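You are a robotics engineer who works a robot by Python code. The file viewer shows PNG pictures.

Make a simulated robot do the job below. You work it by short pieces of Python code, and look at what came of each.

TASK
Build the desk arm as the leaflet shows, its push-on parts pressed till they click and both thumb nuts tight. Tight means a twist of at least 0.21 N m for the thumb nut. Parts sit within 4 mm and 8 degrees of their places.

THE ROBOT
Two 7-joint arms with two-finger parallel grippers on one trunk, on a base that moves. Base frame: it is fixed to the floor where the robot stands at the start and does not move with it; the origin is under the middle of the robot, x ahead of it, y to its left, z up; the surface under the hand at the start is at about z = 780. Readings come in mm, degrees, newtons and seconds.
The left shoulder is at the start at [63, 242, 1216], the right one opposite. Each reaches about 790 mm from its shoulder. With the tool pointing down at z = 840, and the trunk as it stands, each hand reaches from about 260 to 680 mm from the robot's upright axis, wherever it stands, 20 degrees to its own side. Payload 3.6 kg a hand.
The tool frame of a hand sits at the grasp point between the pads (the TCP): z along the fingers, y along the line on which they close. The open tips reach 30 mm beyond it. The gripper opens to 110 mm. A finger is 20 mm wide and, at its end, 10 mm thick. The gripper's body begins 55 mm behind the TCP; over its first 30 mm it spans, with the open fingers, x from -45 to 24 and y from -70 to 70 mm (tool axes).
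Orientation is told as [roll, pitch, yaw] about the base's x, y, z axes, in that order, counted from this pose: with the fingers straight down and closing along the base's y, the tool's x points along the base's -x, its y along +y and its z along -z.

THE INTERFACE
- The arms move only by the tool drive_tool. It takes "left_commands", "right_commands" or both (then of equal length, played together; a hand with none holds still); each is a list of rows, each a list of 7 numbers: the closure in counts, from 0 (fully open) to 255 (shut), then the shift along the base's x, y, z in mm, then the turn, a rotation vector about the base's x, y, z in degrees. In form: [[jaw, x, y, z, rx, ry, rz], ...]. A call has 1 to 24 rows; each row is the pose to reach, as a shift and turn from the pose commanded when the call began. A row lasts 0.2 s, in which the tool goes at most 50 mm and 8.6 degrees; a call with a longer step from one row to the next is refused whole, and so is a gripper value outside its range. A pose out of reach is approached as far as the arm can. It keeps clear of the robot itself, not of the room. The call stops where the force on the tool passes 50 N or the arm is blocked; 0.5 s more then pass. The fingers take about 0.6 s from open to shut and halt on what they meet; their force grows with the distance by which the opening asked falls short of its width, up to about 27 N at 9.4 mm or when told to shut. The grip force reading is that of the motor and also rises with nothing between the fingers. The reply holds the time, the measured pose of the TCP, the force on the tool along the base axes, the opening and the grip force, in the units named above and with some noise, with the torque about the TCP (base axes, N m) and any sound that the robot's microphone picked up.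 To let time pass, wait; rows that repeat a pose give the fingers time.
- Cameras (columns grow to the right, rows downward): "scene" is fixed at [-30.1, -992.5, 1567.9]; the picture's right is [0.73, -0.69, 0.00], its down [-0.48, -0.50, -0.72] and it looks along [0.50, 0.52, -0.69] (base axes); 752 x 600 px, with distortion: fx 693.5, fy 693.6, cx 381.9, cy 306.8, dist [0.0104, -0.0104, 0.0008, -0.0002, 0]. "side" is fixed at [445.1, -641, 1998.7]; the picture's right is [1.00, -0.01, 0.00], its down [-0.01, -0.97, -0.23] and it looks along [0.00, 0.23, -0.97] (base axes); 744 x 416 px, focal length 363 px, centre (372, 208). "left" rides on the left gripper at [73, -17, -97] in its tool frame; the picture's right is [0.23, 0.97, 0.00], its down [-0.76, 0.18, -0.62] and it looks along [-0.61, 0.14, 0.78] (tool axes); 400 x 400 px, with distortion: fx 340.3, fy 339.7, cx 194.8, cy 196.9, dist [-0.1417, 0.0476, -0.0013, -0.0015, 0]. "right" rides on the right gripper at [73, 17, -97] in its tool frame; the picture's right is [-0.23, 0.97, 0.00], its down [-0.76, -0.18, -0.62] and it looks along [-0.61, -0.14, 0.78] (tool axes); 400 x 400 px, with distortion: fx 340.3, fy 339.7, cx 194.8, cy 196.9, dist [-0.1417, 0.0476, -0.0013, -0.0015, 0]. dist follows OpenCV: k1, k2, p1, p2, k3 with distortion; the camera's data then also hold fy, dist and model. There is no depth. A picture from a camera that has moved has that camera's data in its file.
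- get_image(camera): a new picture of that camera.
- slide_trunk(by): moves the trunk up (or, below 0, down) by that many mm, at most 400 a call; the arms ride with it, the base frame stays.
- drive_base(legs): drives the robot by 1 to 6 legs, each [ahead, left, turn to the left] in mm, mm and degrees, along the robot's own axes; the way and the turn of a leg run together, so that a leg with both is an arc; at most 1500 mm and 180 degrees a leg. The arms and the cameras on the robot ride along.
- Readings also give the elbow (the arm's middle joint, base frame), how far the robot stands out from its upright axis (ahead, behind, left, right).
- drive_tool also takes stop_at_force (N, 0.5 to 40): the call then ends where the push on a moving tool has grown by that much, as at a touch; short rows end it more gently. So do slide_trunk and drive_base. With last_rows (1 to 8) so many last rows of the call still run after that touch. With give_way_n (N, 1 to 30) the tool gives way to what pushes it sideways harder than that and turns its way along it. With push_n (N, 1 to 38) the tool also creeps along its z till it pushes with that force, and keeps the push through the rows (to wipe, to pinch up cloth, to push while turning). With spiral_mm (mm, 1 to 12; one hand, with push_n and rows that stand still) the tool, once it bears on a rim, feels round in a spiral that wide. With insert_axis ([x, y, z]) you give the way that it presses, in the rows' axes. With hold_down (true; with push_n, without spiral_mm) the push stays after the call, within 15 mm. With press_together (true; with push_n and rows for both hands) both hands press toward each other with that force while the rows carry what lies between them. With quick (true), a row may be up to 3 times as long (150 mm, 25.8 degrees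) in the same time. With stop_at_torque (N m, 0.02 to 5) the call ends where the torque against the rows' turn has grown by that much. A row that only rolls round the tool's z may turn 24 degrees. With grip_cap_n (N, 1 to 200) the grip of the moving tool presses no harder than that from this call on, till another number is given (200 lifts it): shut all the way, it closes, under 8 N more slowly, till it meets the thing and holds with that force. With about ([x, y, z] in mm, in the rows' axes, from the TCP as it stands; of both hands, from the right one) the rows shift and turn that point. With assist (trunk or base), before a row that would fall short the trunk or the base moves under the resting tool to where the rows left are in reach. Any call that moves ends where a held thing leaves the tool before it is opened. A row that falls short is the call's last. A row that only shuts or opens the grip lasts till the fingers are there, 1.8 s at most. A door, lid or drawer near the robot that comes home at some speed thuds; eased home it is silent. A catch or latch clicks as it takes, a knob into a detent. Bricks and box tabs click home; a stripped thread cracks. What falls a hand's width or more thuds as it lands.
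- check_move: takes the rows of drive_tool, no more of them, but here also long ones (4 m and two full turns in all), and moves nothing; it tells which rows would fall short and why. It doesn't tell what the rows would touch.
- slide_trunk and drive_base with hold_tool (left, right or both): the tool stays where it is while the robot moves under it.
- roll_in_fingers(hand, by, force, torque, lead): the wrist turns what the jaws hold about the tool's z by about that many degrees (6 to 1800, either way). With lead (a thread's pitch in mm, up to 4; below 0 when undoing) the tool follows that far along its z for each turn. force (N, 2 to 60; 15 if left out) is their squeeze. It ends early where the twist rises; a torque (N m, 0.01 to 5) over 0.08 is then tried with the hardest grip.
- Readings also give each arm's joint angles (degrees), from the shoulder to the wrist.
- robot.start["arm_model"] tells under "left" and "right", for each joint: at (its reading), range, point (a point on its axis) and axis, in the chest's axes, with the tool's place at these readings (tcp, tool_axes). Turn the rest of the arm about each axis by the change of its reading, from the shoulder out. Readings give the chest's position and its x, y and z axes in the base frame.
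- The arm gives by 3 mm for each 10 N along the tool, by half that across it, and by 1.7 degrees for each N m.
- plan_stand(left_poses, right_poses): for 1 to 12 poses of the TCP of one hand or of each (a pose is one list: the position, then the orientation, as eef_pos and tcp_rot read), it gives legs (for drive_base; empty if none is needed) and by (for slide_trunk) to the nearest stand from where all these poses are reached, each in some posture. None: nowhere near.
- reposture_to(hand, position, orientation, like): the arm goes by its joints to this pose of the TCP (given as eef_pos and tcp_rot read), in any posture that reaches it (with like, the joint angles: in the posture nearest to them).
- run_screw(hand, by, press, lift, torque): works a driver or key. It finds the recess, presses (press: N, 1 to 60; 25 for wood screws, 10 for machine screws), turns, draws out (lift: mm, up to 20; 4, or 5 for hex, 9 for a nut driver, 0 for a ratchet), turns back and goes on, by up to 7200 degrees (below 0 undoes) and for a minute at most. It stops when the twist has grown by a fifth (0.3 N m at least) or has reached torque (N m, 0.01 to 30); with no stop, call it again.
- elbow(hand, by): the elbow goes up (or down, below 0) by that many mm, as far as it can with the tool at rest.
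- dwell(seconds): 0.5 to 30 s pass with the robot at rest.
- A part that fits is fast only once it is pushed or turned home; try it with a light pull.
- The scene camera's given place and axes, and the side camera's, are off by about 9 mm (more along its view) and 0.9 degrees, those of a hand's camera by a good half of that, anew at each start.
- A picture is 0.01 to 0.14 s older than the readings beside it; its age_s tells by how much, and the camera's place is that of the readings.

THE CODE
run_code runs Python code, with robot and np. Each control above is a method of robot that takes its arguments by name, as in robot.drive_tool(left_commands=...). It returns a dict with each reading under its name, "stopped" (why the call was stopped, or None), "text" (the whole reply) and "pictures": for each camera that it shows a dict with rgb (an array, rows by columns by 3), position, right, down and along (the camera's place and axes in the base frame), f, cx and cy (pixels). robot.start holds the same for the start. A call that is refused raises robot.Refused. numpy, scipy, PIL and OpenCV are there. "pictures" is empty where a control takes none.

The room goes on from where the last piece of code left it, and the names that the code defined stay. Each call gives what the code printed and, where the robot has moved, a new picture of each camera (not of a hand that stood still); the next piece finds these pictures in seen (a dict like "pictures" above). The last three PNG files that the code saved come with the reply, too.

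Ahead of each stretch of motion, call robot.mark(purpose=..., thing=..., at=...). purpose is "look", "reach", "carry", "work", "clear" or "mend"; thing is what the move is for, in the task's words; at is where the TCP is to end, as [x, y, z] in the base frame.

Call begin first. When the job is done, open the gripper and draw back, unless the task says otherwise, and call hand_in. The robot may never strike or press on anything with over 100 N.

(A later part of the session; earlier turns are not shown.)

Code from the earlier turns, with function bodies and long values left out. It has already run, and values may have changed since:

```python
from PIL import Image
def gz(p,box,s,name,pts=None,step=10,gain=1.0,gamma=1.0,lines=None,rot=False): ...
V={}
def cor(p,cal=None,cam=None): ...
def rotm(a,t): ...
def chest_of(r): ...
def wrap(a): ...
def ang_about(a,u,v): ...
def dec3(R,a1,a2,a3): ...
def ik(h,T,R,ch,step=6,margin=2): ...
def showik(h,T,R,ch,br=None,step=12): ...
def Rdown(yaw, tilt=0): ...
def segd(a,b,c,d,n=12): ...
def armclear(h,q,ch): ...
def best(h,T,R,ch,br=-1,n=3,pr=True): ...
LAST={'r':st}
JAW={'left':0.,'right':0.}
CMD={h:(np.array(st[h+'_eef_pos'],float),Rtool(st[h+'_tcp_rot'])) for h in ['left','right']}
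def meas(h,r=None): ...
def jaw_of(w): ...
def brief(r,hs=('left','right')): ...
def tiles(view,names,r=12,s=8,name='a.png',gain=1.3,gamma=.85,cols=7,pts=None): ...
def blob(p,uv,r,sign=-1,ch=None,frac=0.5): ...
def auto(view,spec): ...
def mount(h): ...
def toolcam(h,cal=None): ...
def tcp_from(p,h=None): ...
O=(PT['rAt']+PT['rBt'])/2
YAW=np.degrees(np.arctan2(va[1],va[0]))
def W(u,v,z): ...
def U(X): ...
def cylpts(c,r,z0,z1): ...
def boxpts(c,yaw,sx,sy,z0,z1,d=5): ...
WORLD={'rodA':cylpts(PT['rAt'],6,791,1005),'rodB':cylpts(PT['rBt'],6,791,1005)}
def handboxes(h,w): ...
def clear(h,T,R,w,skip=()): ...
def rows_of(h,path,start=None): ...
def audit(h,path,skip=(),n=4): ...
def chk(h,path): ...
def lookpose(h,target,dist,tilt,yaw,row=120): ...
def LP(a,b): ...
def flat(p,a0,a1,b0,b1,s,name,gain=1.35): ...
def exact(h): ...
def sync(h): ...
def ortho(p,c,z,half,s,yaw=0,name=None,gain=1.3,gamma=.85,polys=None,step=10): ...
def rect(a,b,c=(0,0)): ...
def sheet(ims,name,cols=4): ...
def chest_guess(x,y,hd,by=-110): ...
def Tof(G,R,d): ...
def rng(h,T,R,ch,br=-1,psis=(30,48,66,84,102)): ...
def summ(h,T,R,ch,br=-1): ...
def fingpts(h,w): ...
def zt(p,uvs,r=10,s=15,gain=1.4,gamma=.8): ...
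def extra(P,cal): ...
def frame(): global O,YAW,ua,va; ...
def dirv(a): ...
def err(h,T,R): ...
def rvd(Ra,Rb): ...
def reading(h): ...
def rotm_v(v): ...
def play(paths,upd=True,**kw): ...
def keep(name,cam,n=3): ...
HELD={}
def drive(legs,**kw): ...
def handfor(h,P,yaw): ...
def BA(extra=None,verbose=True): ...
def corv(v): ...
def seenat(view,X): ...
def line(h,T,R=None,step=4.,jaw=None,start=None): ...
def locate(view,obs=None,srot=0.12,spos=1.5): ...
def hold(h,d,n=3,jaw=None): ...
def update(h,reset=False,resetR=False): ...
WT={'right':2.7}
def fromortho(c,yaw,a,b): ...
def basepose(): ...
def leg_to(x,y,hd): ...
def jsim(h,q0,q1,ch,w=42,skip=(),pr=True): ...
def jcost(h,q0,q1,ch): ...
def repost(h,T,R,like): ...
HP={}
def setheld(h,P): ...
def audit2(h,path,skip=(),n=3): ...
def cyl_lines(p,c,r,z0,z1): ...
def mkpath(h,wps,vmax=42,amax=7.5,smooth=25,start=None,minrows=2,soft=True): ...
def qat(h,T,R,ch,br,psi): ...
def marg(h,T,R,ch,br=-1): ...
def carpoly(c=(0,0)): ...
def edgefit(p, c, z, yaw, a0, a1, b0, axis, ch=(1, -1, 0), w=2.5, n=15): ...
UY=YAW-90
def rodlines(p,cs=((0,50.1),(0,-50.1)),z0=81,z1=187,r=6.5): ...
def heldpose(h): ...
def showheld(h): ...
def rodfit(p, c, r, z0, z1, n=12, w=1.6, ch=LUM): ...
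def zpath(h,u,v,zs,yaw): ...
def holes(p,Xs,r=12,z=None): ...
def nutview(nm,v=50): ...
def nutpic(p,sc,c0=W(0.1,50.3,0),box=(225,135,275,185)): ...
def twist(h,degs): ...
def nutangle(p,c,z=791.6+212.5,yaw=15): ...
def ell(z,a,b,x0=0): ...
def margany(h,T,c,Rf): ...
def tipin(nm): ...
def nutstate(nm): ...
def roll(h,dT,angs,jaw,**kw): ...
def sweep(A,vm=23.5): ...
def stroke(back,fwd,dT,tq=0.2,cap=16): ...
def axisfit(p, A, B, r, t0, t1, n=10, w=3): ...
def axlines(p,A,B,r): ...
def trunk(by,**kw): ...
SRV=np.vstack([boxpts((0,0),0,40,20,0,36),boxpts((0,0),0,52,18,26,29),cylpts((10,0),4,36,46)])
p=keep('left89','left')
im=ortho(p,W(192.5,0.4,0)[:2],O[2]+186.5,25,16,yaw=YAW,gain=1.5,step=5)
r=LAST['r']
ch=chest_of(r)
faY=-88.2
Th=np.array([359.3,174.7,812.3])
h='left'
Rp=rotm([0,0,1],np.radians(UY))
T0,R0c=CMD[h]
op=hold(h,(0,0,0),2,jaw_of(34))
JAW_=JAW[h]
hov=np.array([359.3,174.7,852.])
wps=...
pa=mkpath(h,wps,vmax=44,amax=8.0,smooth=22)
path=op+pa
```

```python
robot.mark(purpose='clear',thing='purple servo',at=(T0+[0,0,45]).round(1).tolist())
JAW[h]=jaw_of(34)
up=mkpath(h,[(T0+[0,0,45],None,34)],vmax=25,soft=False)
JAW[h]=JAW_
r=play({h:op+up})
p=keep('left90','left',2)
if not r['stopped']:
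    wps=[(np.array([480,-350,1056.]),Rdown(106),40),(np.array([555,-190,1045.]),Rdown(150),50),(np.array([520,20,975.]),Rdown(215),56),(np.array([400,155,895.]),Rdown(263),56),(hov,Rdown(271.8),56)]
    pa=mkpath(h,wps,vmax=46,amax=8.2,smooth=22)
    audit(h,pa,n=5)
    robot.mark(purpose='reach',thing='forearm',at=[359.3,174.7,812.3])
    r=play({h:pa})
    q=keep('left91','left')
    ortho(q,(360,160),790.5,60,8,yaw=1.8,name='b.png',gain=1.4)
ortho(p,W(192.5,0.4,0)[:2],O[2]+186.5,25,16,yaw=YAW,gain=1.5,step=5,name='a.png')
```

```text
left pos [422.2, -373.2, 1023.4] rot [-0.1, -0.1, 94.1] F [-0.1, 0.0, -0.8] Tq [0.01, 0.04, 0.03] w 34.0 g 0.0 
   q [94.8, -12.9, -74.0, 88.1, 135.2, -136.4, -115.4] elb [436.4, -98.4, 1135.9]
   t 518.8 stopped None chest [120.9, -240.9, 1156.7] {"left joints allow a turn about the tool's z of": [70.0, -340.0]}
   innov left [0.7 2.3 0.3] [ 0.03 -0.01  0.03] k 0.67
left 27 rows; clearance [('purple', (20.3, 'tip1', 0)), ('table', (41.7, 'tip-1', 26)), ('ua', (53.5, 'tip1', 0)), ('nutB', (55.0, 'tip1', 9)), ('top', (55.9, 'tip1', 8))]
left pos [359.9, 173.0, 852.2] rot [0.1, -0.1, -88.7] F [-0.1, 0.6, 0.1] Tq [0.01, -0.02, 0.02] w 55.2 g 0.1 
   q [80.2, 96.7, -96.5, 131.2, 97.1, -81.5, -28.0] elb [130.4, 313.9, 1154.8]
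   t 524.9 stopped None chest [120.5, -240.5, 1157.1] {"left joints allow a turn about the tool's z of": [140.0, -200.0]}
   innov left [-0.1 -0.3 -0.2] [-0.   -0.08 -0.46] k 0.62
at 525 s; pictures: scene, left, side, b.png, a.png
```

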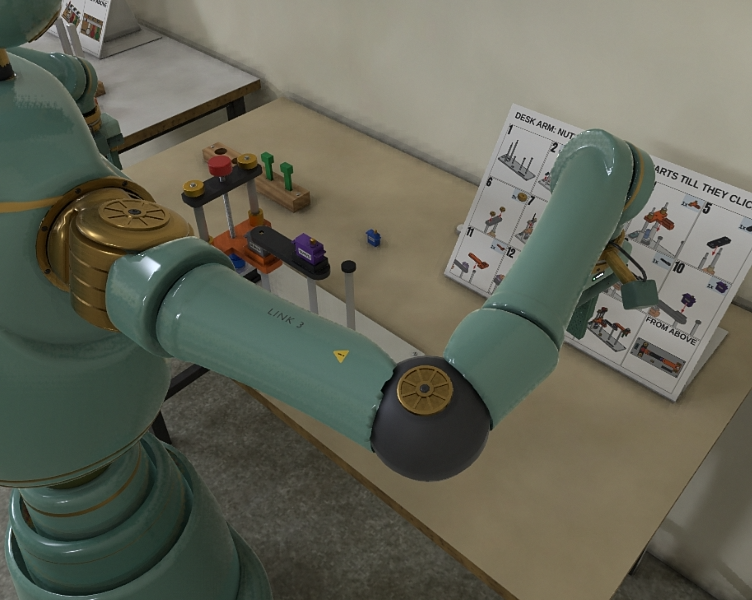

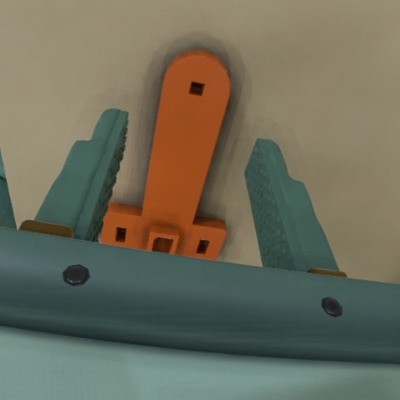

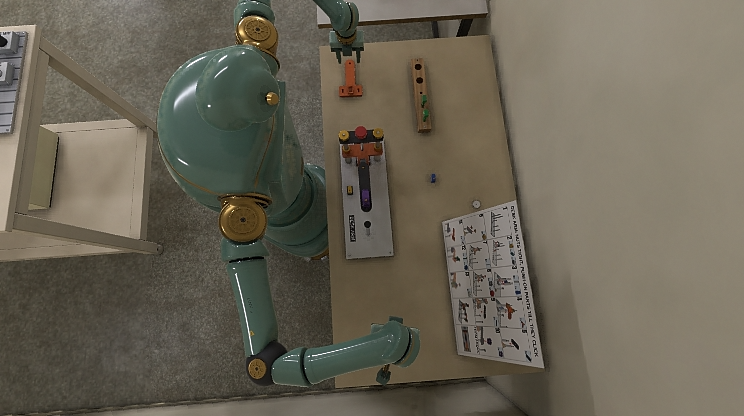

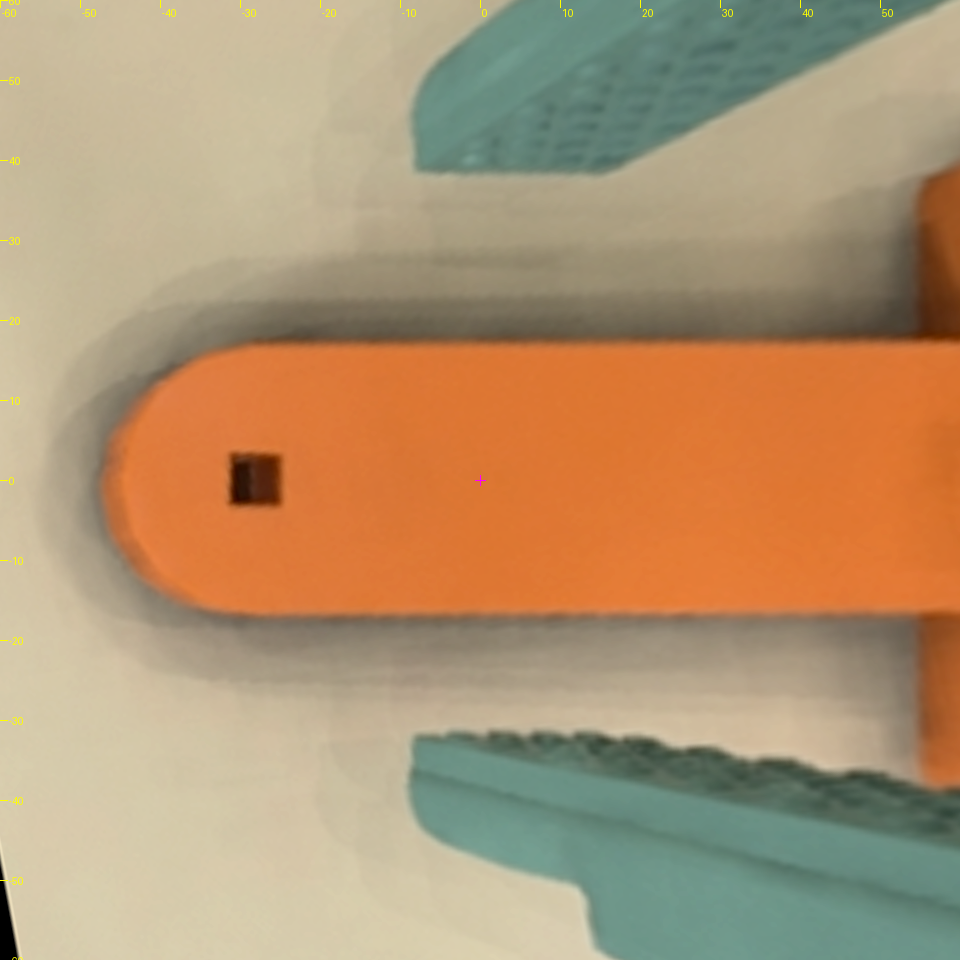

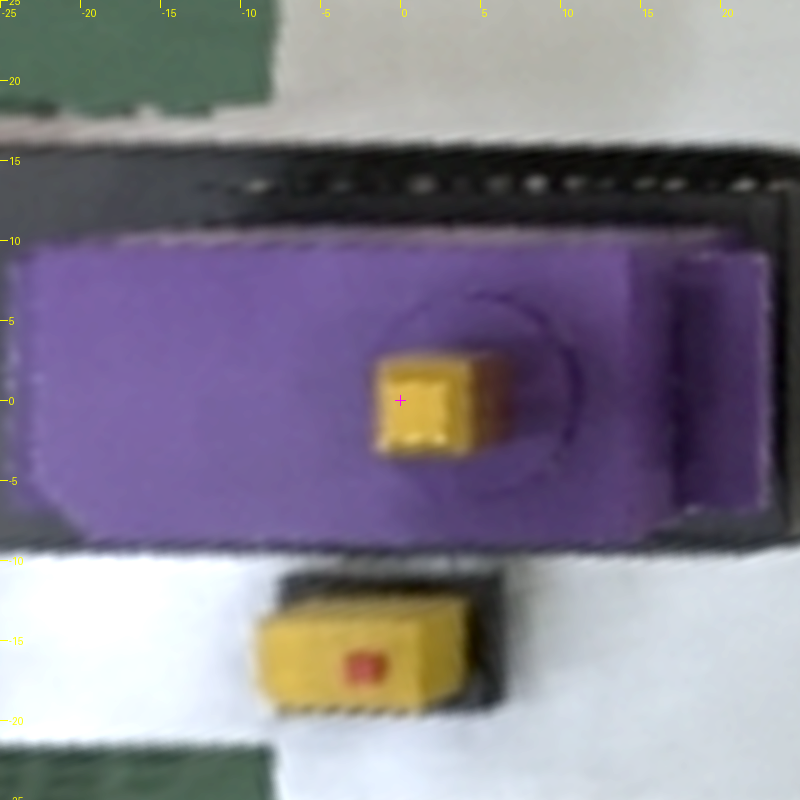

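```python
e1=edgefit(q,(360,160),790.5,1.8,-25,50,17,0,ch=(1,0,-1));e2=edgefit(q,(360,160),790.5,1.8,-25,50,-16.7,0,ch=(1,0,-1));print(e1,e2)
ang=(e1[1]+e2[1])/2;bc=(e1[0]+e2[0])/2+np.radians(ang)*(-16-12.5)
G=fromortho((360,160),1.8,-16.1,bc);G[2]=812.3;gy=271.8+ang
print(G,gy)
pa=mkpath(h,[(G,Rdown(gy),44)],vmax=16)
pa=pa+[(pa[-1][0],pa[-1][1],255)]
audit(h,pa[:-1])
robot.mark(purpose='reach',thing='forearm',at=G.round(1).tolist())
r=play({h:pa})
q=keep('left92','left')
ortho(q,G[:2],790.5,40,12,yaw=gy-270,name='a.png',gain=1.4,step=5)
```

```text
(17.23, 0.2, 0.03) (-16.66, 0.17, 0.04)
[359.69 176.1  812.3 ] 271.985
left 7 rows; clearance [('table', (2.0, 'tip-1', 6)), ('rack', (176.5, 'body', 6))]
left pos [359.6, 176.0, 812.8] rot [-0.1, -0.1, -88.1] F [0.7, -0.4, 1.8] Tq [-0.04, -0.03, -0.01] w 33.2 g 26.5 
   q [76.1, 93.0, -99.9, 127.1, 89.8, -73.9, -28.4] elb [146.4, 312.4, 1140.8]
   t 527.2 stopped None chest [120.5, -240.6, 1157.1] {"left joints allow a turn about the tool's z of": [140.0, -200.0]}
   innov left [0.5 0.5 0.1] [-0.11  0.12  0.05] k 0.62
at 527 s; pictures: scene, left, side, a.png
```

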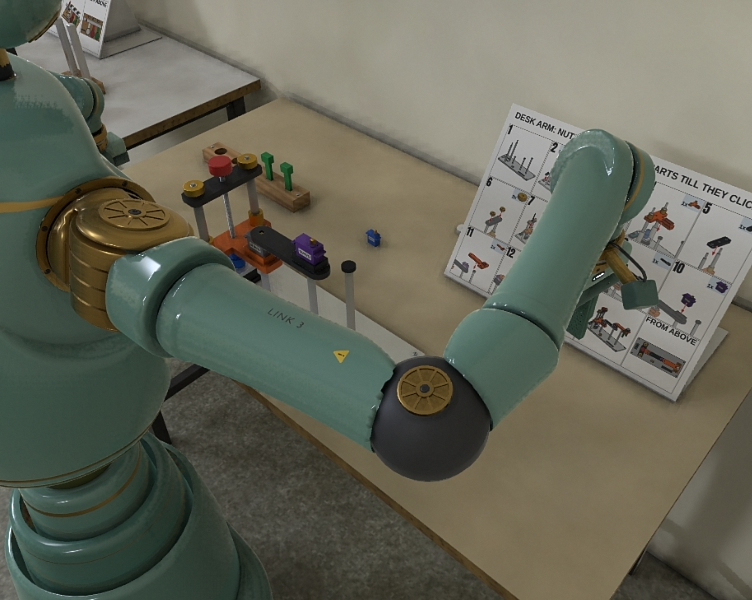

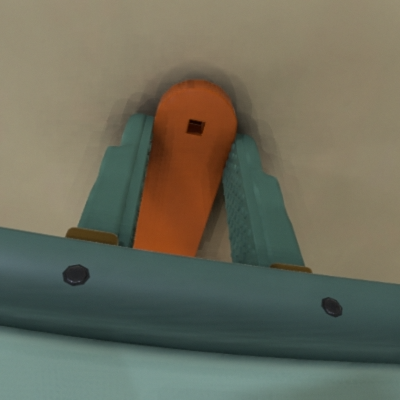

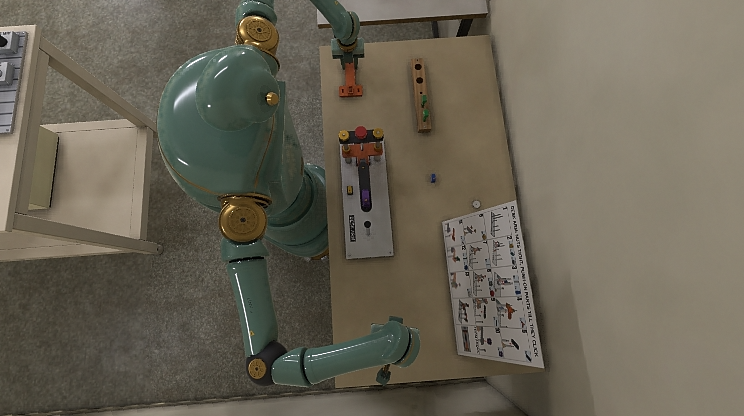

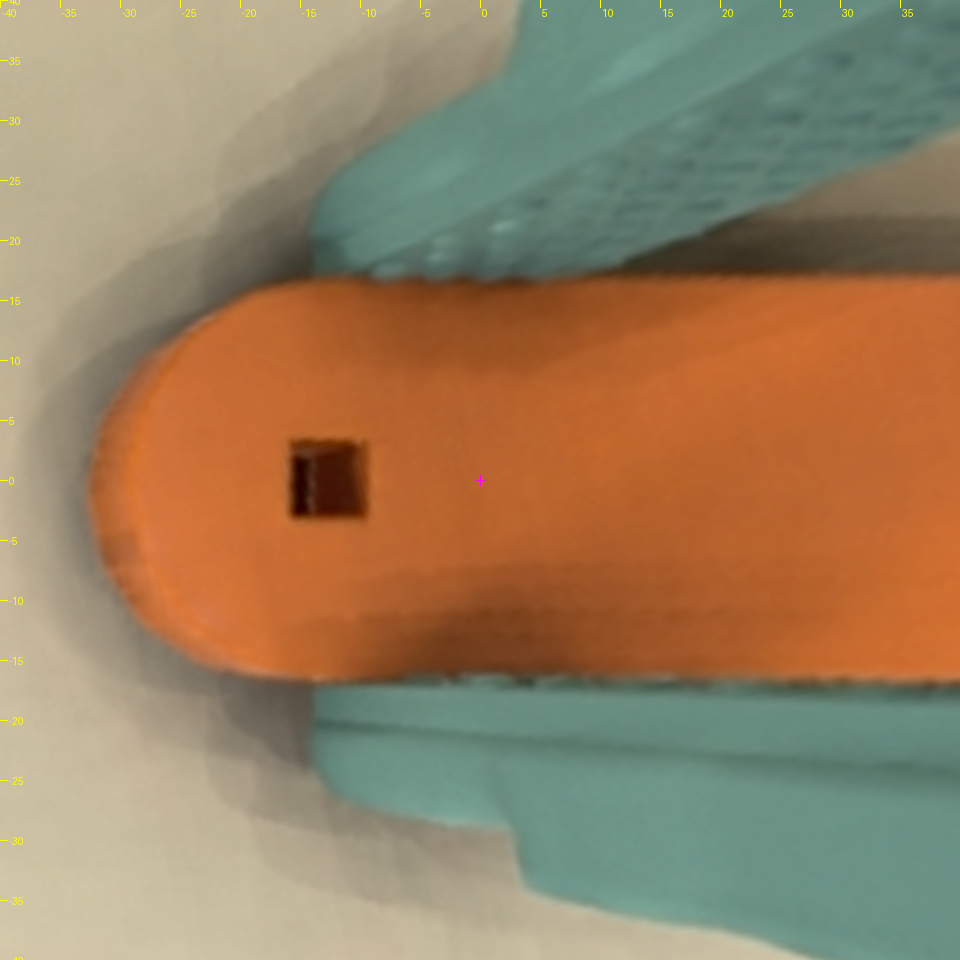

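```python
T,R=CMD[h]
P=fromortho(G,gy-270,-12.6,0.1);P[2]=780.4
Rp=rotm([0,0,1],np.radians(gy-360))
HELD[h]={'R':R.T@Rp,'p':R.T@(P-T)};print(HELD[h]['p'])
FA=np.vstack([boxpts((36,0),0,106,34,0,10),boxpts((109.5,0),0,41,78,0,10),boxpts((114,0),0,31,20,10,20),boxpts((36,0),0,106,34,-.01,0)])
setheld(h,FA);WT[h]=0.5
Th,Rh=handfor(h,W(193.9,25,200),UY)
wps=[(T+[0,0,45],None,None),(np.array([450,110,930.]),None,None),(np.array([540,-60,1030.]),Rh,None),(np.array([545,-230,1062.]),Rh,None),(np.array([490,-370,1056.]),Rh,None),(Th,Rh,None)]
pa=mkpath(h,wps,vmax=40,smooth=24)
audit2(h,pa,n=5);chk(h,pa);print(Th)
```

```text
[12.33 -0.16 31.92]
left 24 rows; clearance [('table', (9.6, 'tip-1', 0)), ('purple', (19.1, 'tip-1', 23)), ('p3', (46.1, 'tip-1', 23)), ('ua', (49.5, 'tip-1', 23))]
   held [('purple', (13.9, 23)), ('p3', (22.8, 23)), ('top', (26.0, 10)), ('nutB', (30.7, 10)), ('rodB', (40.9, 10))]
check: every row is in reach
[ 448.1  -394.66 1023.56]
at 527 s; pictures: scene, side
```

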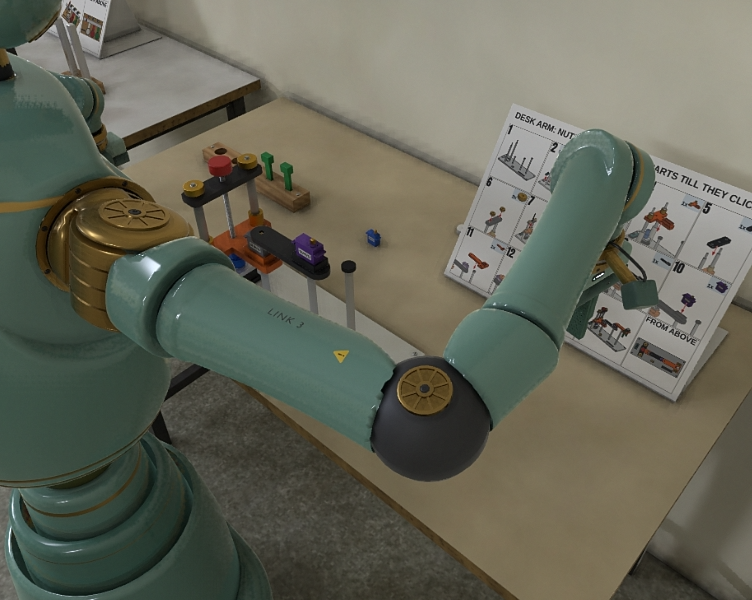

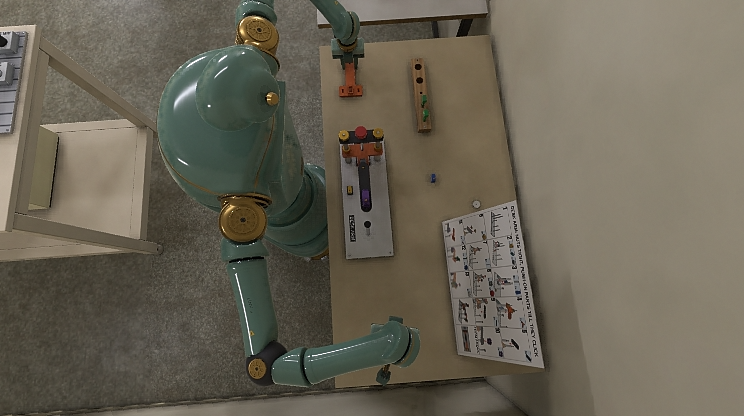

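```python
wps=[(T+[0,0,45],None,None),(np.array([460,115,940.]),None,None),(np.array([552,-40,1040.]),Rh,None),(np.array([550,-220,1064.]),Rh,None),(np.array([490,-370,1056.]),Rh,None),(Th,Rh,None)]
pa=mkpath(h,wps,vmax=42,smooth=24)
audit2(h,pa,n=4)
robot.mark(purpose='carry',thing='forearm',at=handfor(h,W(193.9,0,179),UY)[0].round(1).tolist())
r=play({h:pa})
q=keep('left93','left')
showheld(h)
Pz=heldpose(h)[0]
i1=ortho(q,W(193.9,0,0)[:2],O[2]+186.5,20,20,yaw=YAW,gain=1.5,step=5)
i2=ortho(q,Pz[:2],Pz[2]+10.1,20,20,yaw=YAW,gain=1.5,step=5)
sheet([i1,i2],'a.png',2)
```

```text
left 24 rows; clearance [('table', (9.8, 'tip-1', 0)), ('purple', (19.1, 'tip-1', 23)), ('p3', (46.1, 'tip-1', 23)), ('ua', (49.5, 'tip-1', 23))]
   held [('purple', (13.9, 23)), ('p3', (22.8, 23)), ('top', (44.2, 10)), ('nutB', (46.2, 12))]
left pos [448.3, -395.6, 1026.2] rot [0.1, 0.0, -86.1] F [0.7, -0.2, -1.0] Tq [0.03, 0.0, -0.02] w 33.2 g 26.7 
   q [114.6, -14.8, -92.9, 77.3, 138.1, -105.1, 38.4] elb [424.1, -106.3, 1222.4]
   t 532.2 stopped None chest [120.6, -242.1, 1156.2] {"left joints allow a turn about the tool's z of": [240.0, -160.0]}
   innov left [-0.2 -0.8  2. ] [ 0.2  -0.14 -0.08] k 0.62
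held at [194.33  24.89 201.24] yaw err -0.04 tilt(u,v) deg [ 0.09 -0.07]
at 532 s; pictures: scene, left, side, a.png
```

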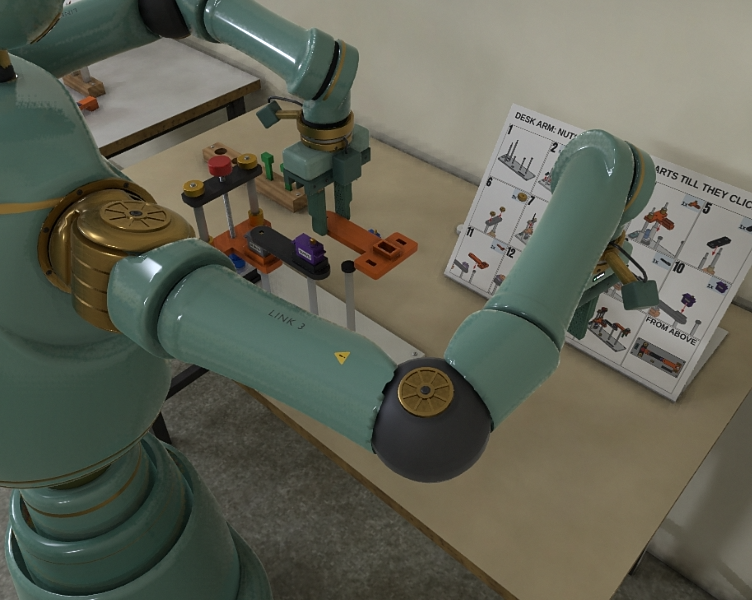

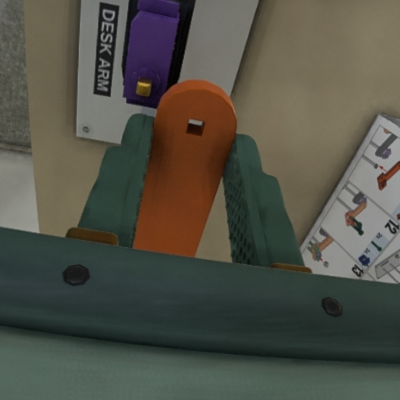

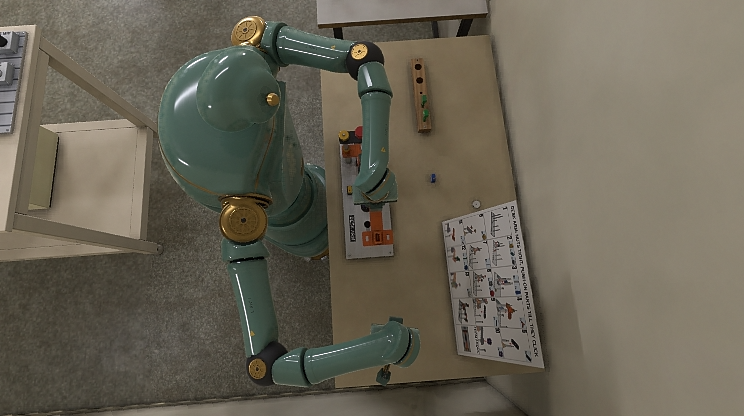

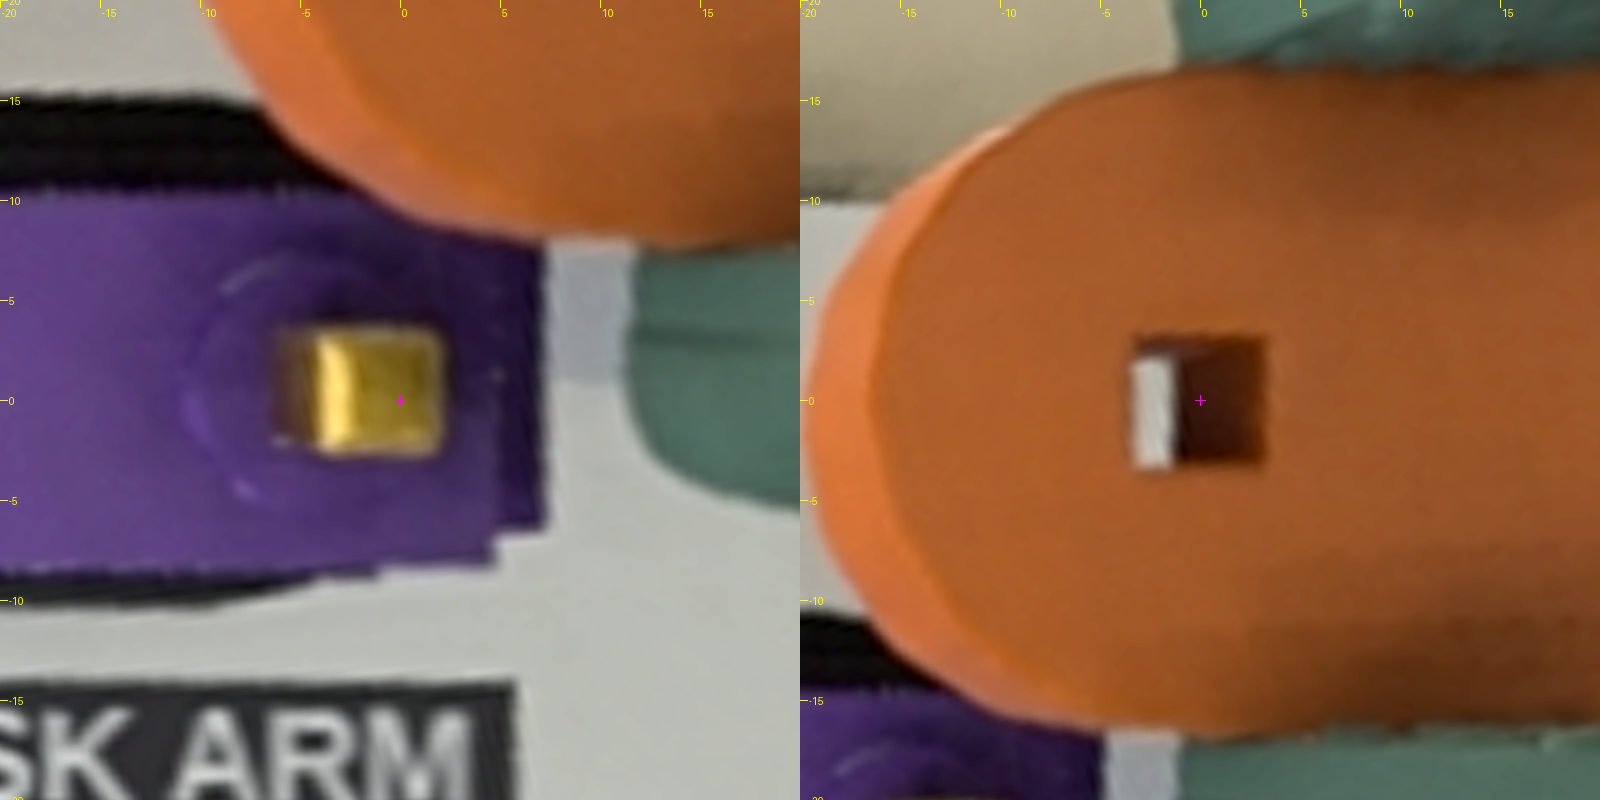

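```python
su,sv=193.35,0.35
Th,Rh=handfor(h,W(su,sv,189.5),UY)
Tm,_=handfor(h,W(su,5,196),UY)
pa=mkpath(h,[(Tm,Rh,None),(Th,Rh,None)],vmax=9,smooth=4)
audit2(h,pa,n=2)
r=play({h:pa});showheld(h)
q=keep('left94','left')
Pz=heldpose(h)[0]
i1=ortho(q,W(su,sv,0)[:2],O[2]+185.4,20,20,yaw=YAW,gain=1.6,step=5,polys=[rect(6,6)])
i2=ortho(q,Pz[:2],Pz[2]+10.1,20,20,yaw=YAW,gain=1.5,step=5)
sheet([i1,i2],'a.png',2)
```

```text
left 8 rows; clearance [('purple', (4.8, 'tip1', 7)), ('ua', (38.9, 'tip1', 7)), ('p3', (39.0, 'tip-1', 7)), ('p2', (62.7, 'tip-1', 7))]
   held [('purple', (2.9, 7)), ('p3', (12.3, 7))]
left pos [424.8, -396.8, 1012.5] rot [-0.3, -0.2, -86.1] F [0.5, 0.1, 0.3] Tq [0.03, 0.0, 0.02] w 33.2 g 27.1 
   q [114.0, -14.7, -93.5, 82.4, 136.1, -102.1, 41.6] elb [426.0, -106.2, 1222.2]
   t 534.0 stopped None chest [120.6, -241.9, 1156.2] {"left joints allow a turn about the tool's z of": [250.0, -160.0]}
   innov left [ 0.7 -0.4 -0.5] [-0.15  0.21 -0.12] k 0.62
held at [193.66   0.69 189.18] yaw err -0.06 tilt(u,v) deg [-0.07  0.11]
at 534 s; pictures: scene, left, side, a.png
```

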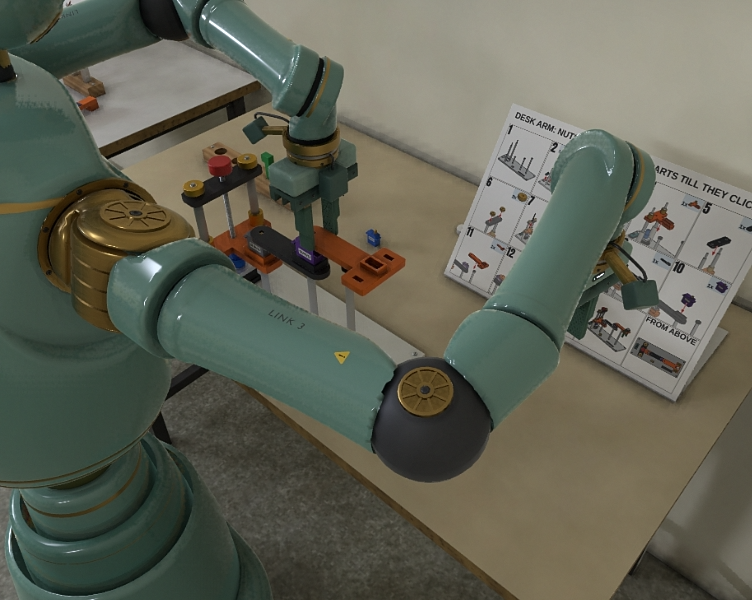

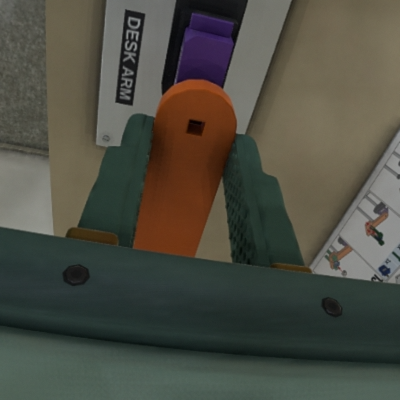

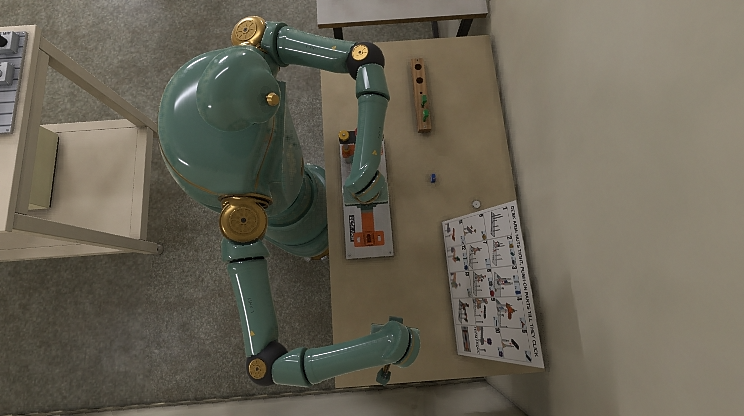

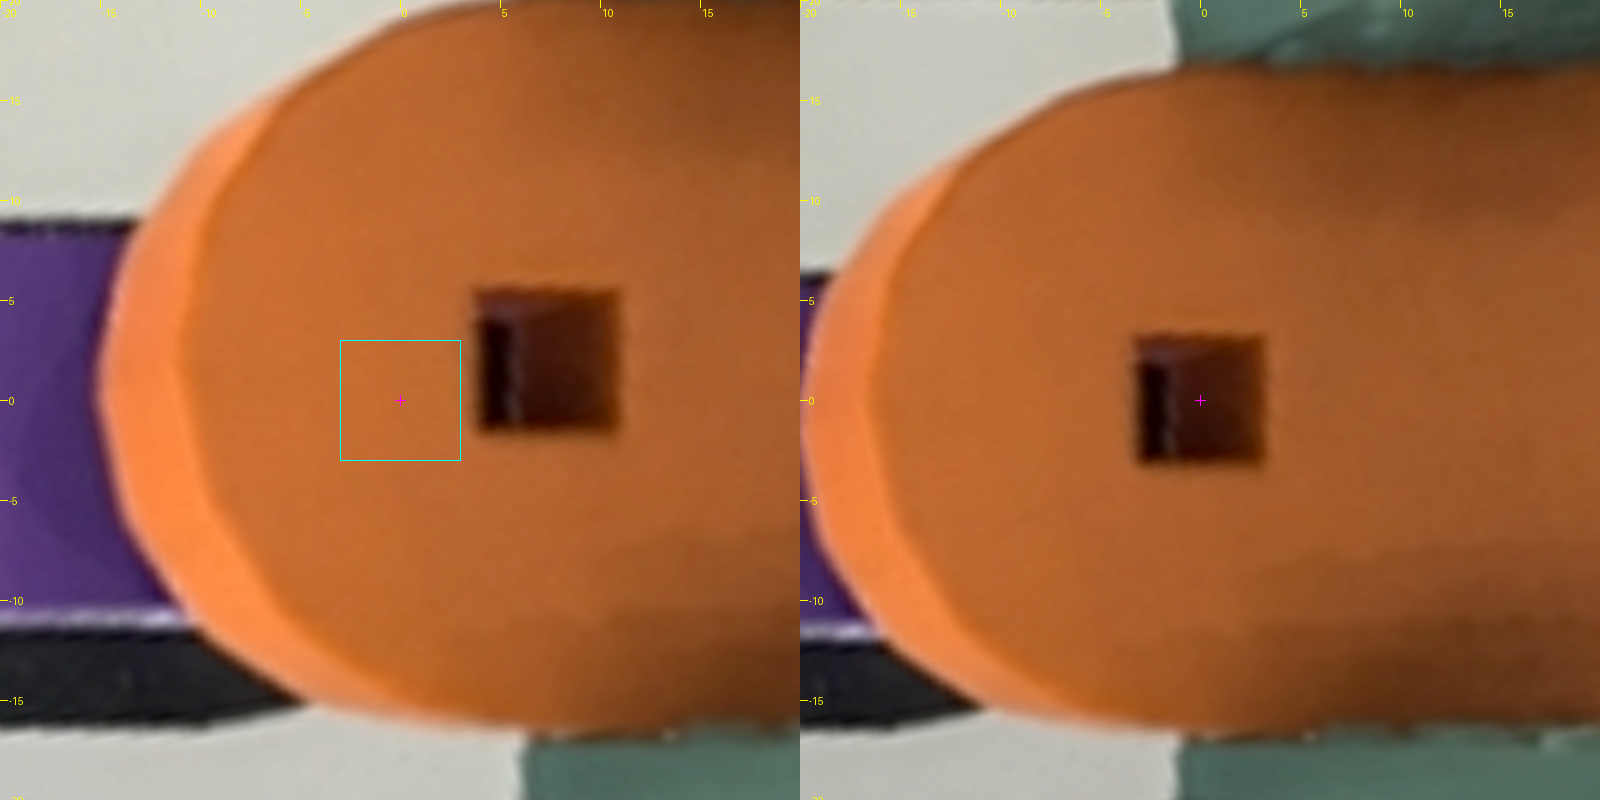

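```python
ims=[]
for k in('left90','left93','left94'):
    pp=cor(V[k]);ims.append(ortho(pp,W(168,0.35,0)[:2],O[2]+176.6,16,20,yaw=YAW,gain=2,step=5,polys=[rect(40,20,(15.35,0))]))
    c=W(183.35,0.35,0)[:2]
    print(k,edgefit(pp,c,O[2]+176.6,YAW,-18,-10,10,0,ch=(.3,-.3,1),w=1.5),edgefit(pp,c,O[2]+176.6,YAW,-14,-8,-10,0,ch=(.3,-.3,1),w=1.5),edgefit(pp,c,O[2]+176.6,YAW,-5,7,-20,1,ch=(.3,-.3,1),w=1.5))
sheet(ims,'a.png',3)
```

```text
left90 (9.89, 8.69, 0.07) (-11.15, -0.02, 0.0) (-20.55, -7.52, 0.22)
left93 (10.07, 0.64, 0.05) (-10.13, 0.39, 0.03) (-21.18, -0.29, 0.01)
left94 (10.62, 0.91, 0.06) (-11.06, 0.06, 0.0) (-21.17, -0.12, 0.02)
at 534 s; pictures: a.png
```

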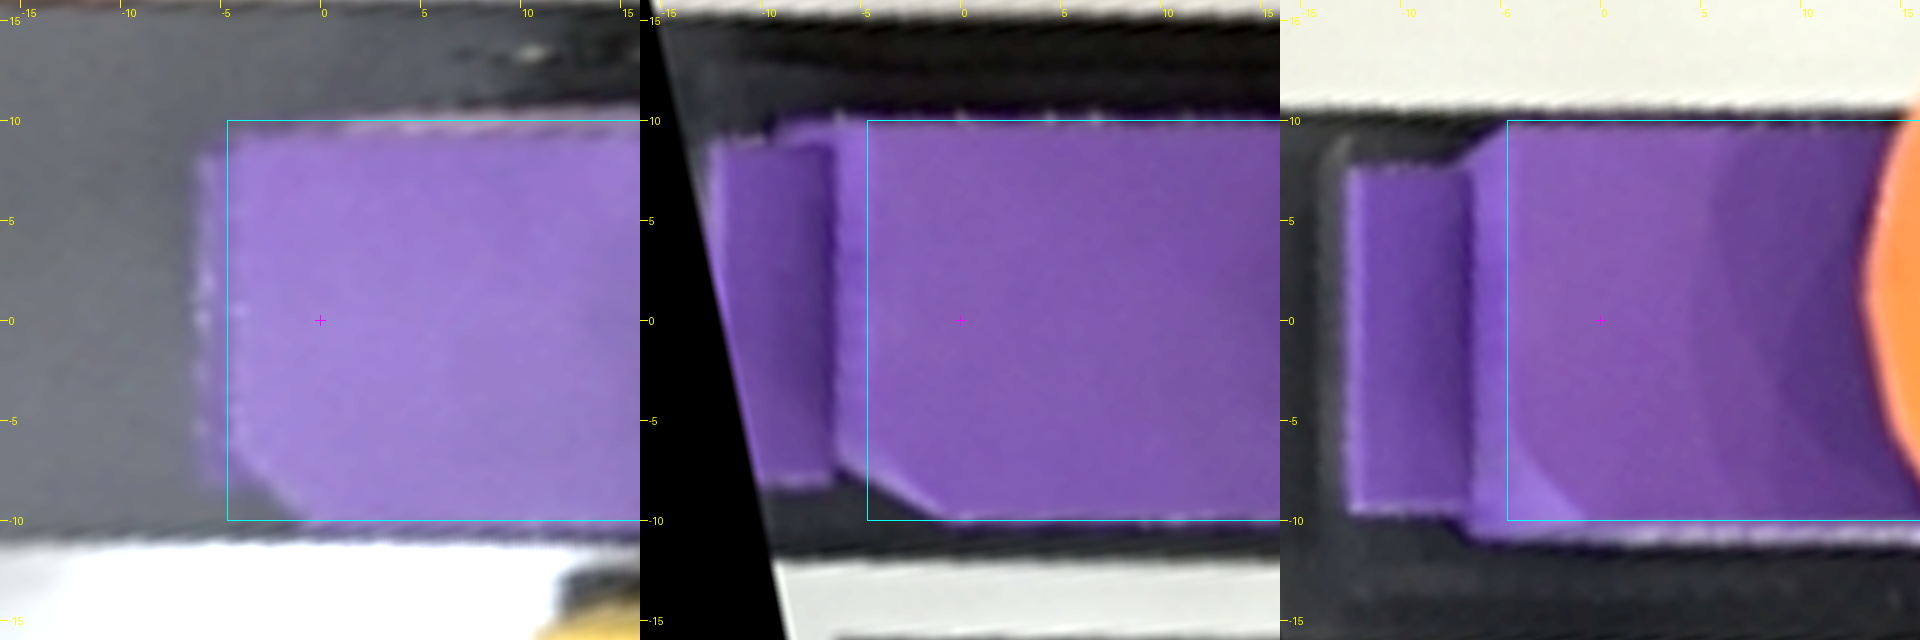

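```python
su,sv=193.35,0.27
robot.mark(purpose='work',thing='forearm',at=handfor(h,W(su,sv,178.6),UY)[0].round(1).tolist())
r=play({h:zpath(h,su,sv,[188.2,187,185.8,184.6,183.3,182,180.7,179.4,178.2,177.2],UY)},stop_at_force=7)
showheld(h)
q=keep('left95','left');Pz=heldpose(h)[0]
ortho(q,Pz[:2],Pz[2]+10.1,20,20,yaw=YAW,gain=1.5,step=5,name='a.png')
```

```text
left pos [424.2, -396.5, 1004.0] rot [-0.4, -0.1, -86.0] F [-0.2, 1.6, -1.5] Tq [0.06, 0.05, 0.01] w 33.2 g 26.8 
   q [113.0, -14.7, -94.2, 82.7, 135.0, -101.4, 41.6] elb [424.6, -105.8, 1218.0]
   t 536.5 stopped stopped in row 10 (left hand): the force on the tool changed by as much as was asked; the commanded pose now lies on the row's line, as far along as the tool got chest [120.6, -241.8, 1156.1] {"left joints allow a turn about the tool's z of": [250.0, -160.0], 'heard': 'snap, pop', 'stopped in row 10 (left hand)': "the force on the tool changed by as much as was asked; the commanded pose now lies on the row's line, as far along as the tool got"}
   innov left [0.6 0.3 3.2] [-0.12  0.26 -0.  ] k 1.00
held at [193.16   0.8  180.42] yaw err -0.00 tilt(u,v) deg [-0.05  0.13]
at 537 s; pictures: scene, left, side, a.png
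```

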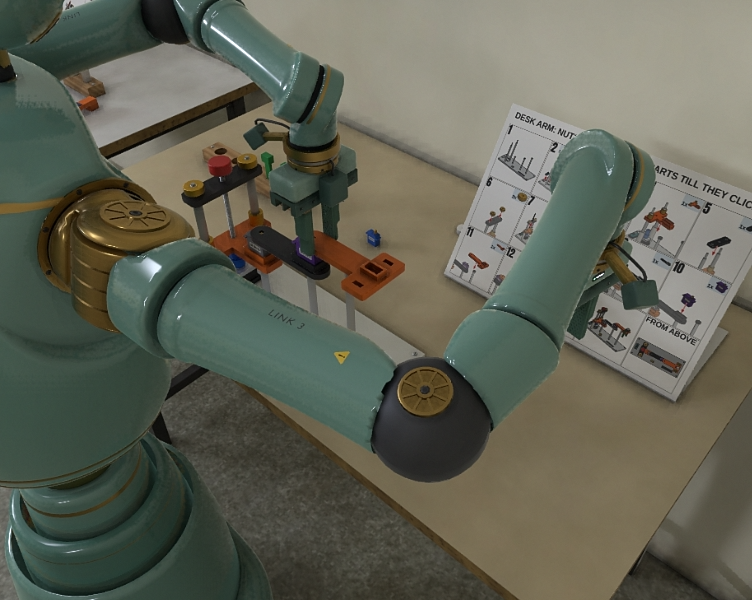

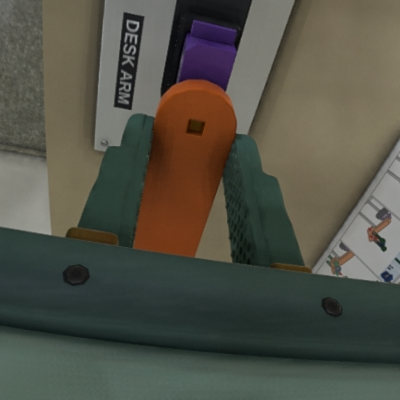

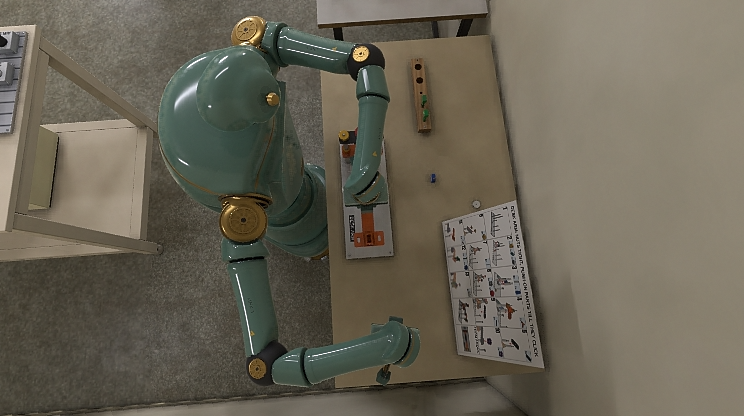

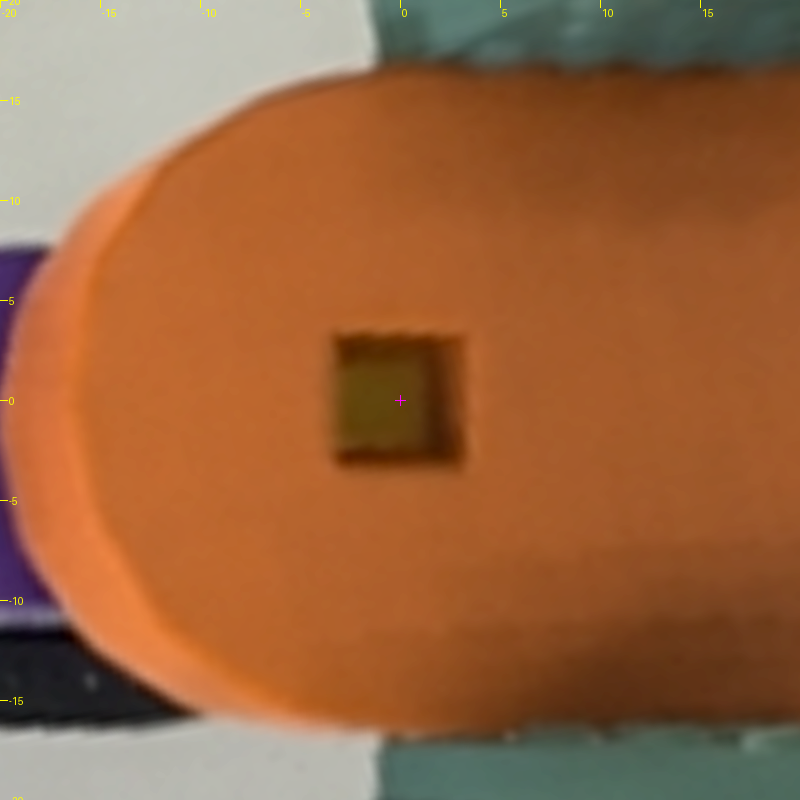

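```python
robot.mark(purpose='work',thing='forearm',at=(CMD[h][0]+[0,0,-3.8]).round(1).tolist())
T,R=CMD[h]
pa=[(T+[0,0,-d],R,255) for d in(1.2,2.4,3.4,4.0)]
r=play({h:pa},upd=False)
print(r['text'][:900])
q=keep('left96','left');Pz=heldpose(h)[0]
ortho(q,Pz[:2],Pz[2]+10.1,20,20,yaw=YAW,gain=1.5,step=5,name='a.png')
print(U(reading(h)[0])[2]-31.92)
```

```text
left pos [424.1, -396.5, 1003.7] rot [-0.2, -0.3, -86.0] F [0.6, 2.7, 8.4] Tq [0.04, -0.04, 0.06] w 33.2 g 27.0 
   q [112.9, -14.8, -94.2, 82.7, 134.7, -101.2, 41.7] elb [424.6, -105.8, 1218.0]
   t 537.4 stopped None chest [119.9, -242.5, 1155.7] {"left joints allow a turn about the tool's z of": [250.0, -160.0]}
time_s: 537.4
left_eef_pos: [424.1, -396.5, 1003.7]
left_tcp_rot: [-0.2, -0.3, -86.0]
left_contact_force: [0.6, 2.7, 8.4]
left_ft_torque: [0.04, -0.04, 0.06]
left_width: 33.2
left_grasp_force: 27.0
left_joint angles: [112.9, -14.8, -94.2, 82.7, 134.7, -101.2, 41.7]
left_elbow: [424.6, -105.8, 1218.0]
right_eef_pos: [488.9, -740.6, 1019.5]
right_tcp_rot: [0.2, 0.0, 83.9]
right_contact_force: [-1.0, -1.0, 0.4]
right_ft_torque: [0.0, -0.02, -0.01]
right_width: 44.5
right_grasp_force: 0.1
right_joint angles: [82.7, 81.8, -59.9, 97.8, 136.1, -129.6, -21.7]
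right_elbow: [212.2, -788.5, 1145.5]
left joints allow a turn about the tool's z of: [250.0, -160.0]
trunk travel left (down, up): [-269.0, 494.0]
robot x, y, heading: [57.3, -241.9, 0.1]
stands out: [491.0, 308.0, 307.0, 608.0]
chest position: [119.9, -242.5, 1155.7]
chest axes: [[0.9843, 0.0015, -0.1765], [-0.0016, 1.0, -0.0003], [0.1765,
179.9090300894905
at 537 s; pictures: scene, side, a.png
```

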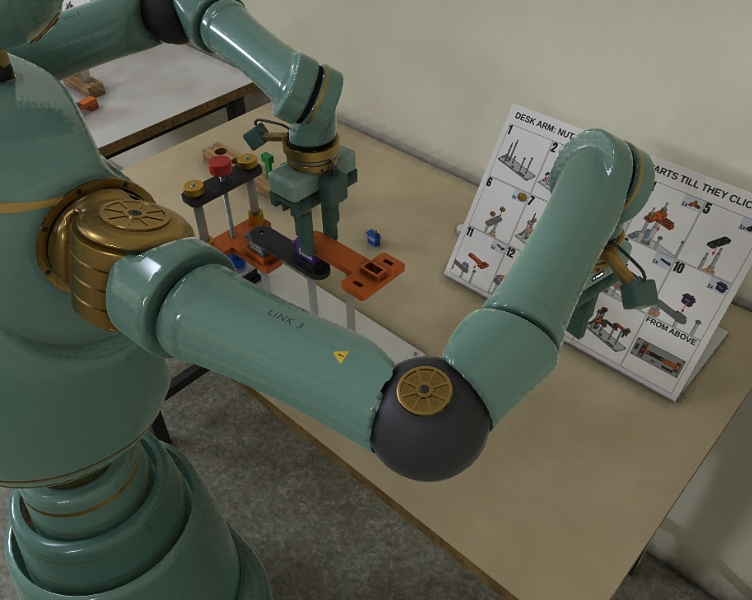

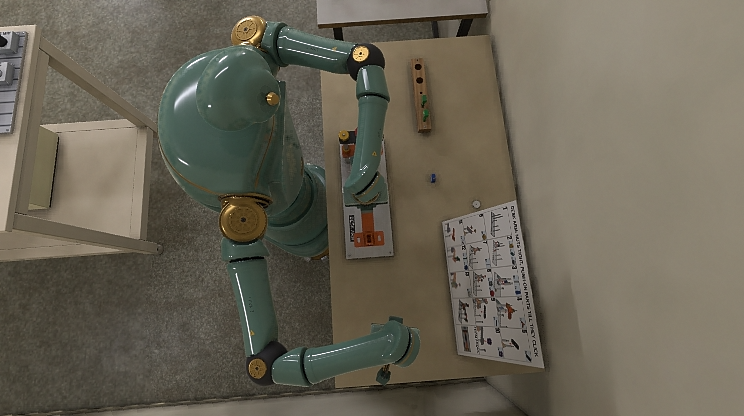

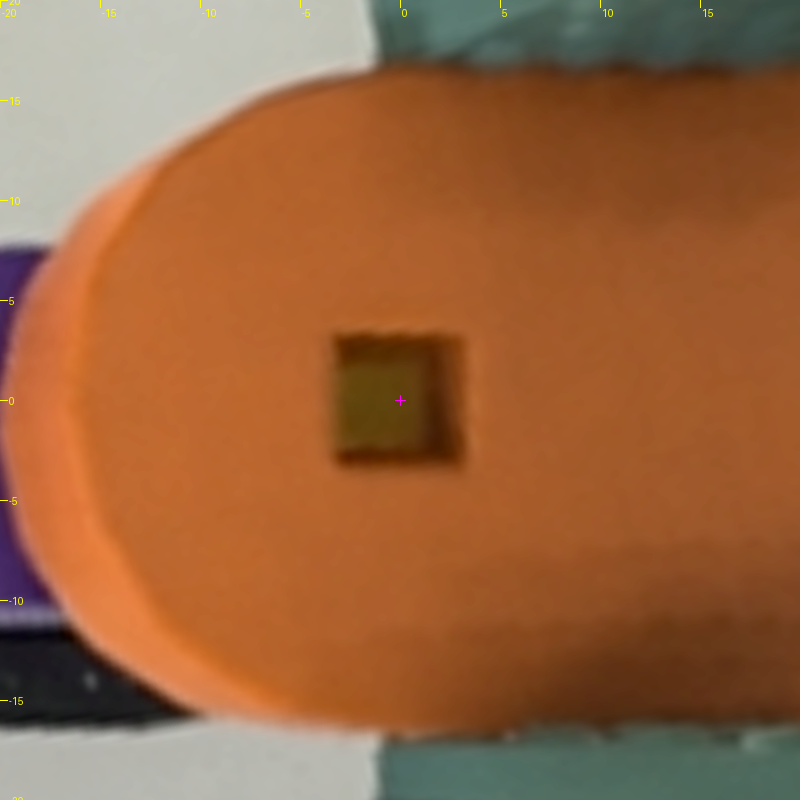

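```python
T,R=CMD[h]
pa=[(T+[0,0,-d],R,255) for d in(1.0,2.0,3.0)]
r=play({h:pa},upd=False)
q=keep('left97','left')
print(U(reading(h)[0])[2]-31.92)
ims=[gz(V[k],(150,0,260,160),5,None,step=10,gain=1.6) for k in('left95','left96','left97')]
sheet(ims,'a.png',3)
```

```text
left pos [423.8, -396.4, 1003.6] rot [0.0, -0.4, -85.9] F [1.9, 1.4, 16.7] Tq [0.04, -0.06, 0.06] w 33.2 g 26.9 
   q [112.9, -14.6, -94.2, 83.0, 134.4, -101.0, 41.8] elb [426.4, -106.0, 1214.4]
   t 538.1 stopped None chest [119.7, -242.7, 1155.8] {"left joints allow a turn about the tool's z of": [250.0, -160.0]}
179.4630799751231
at 538 s; pictures: scene, side, a.png
```

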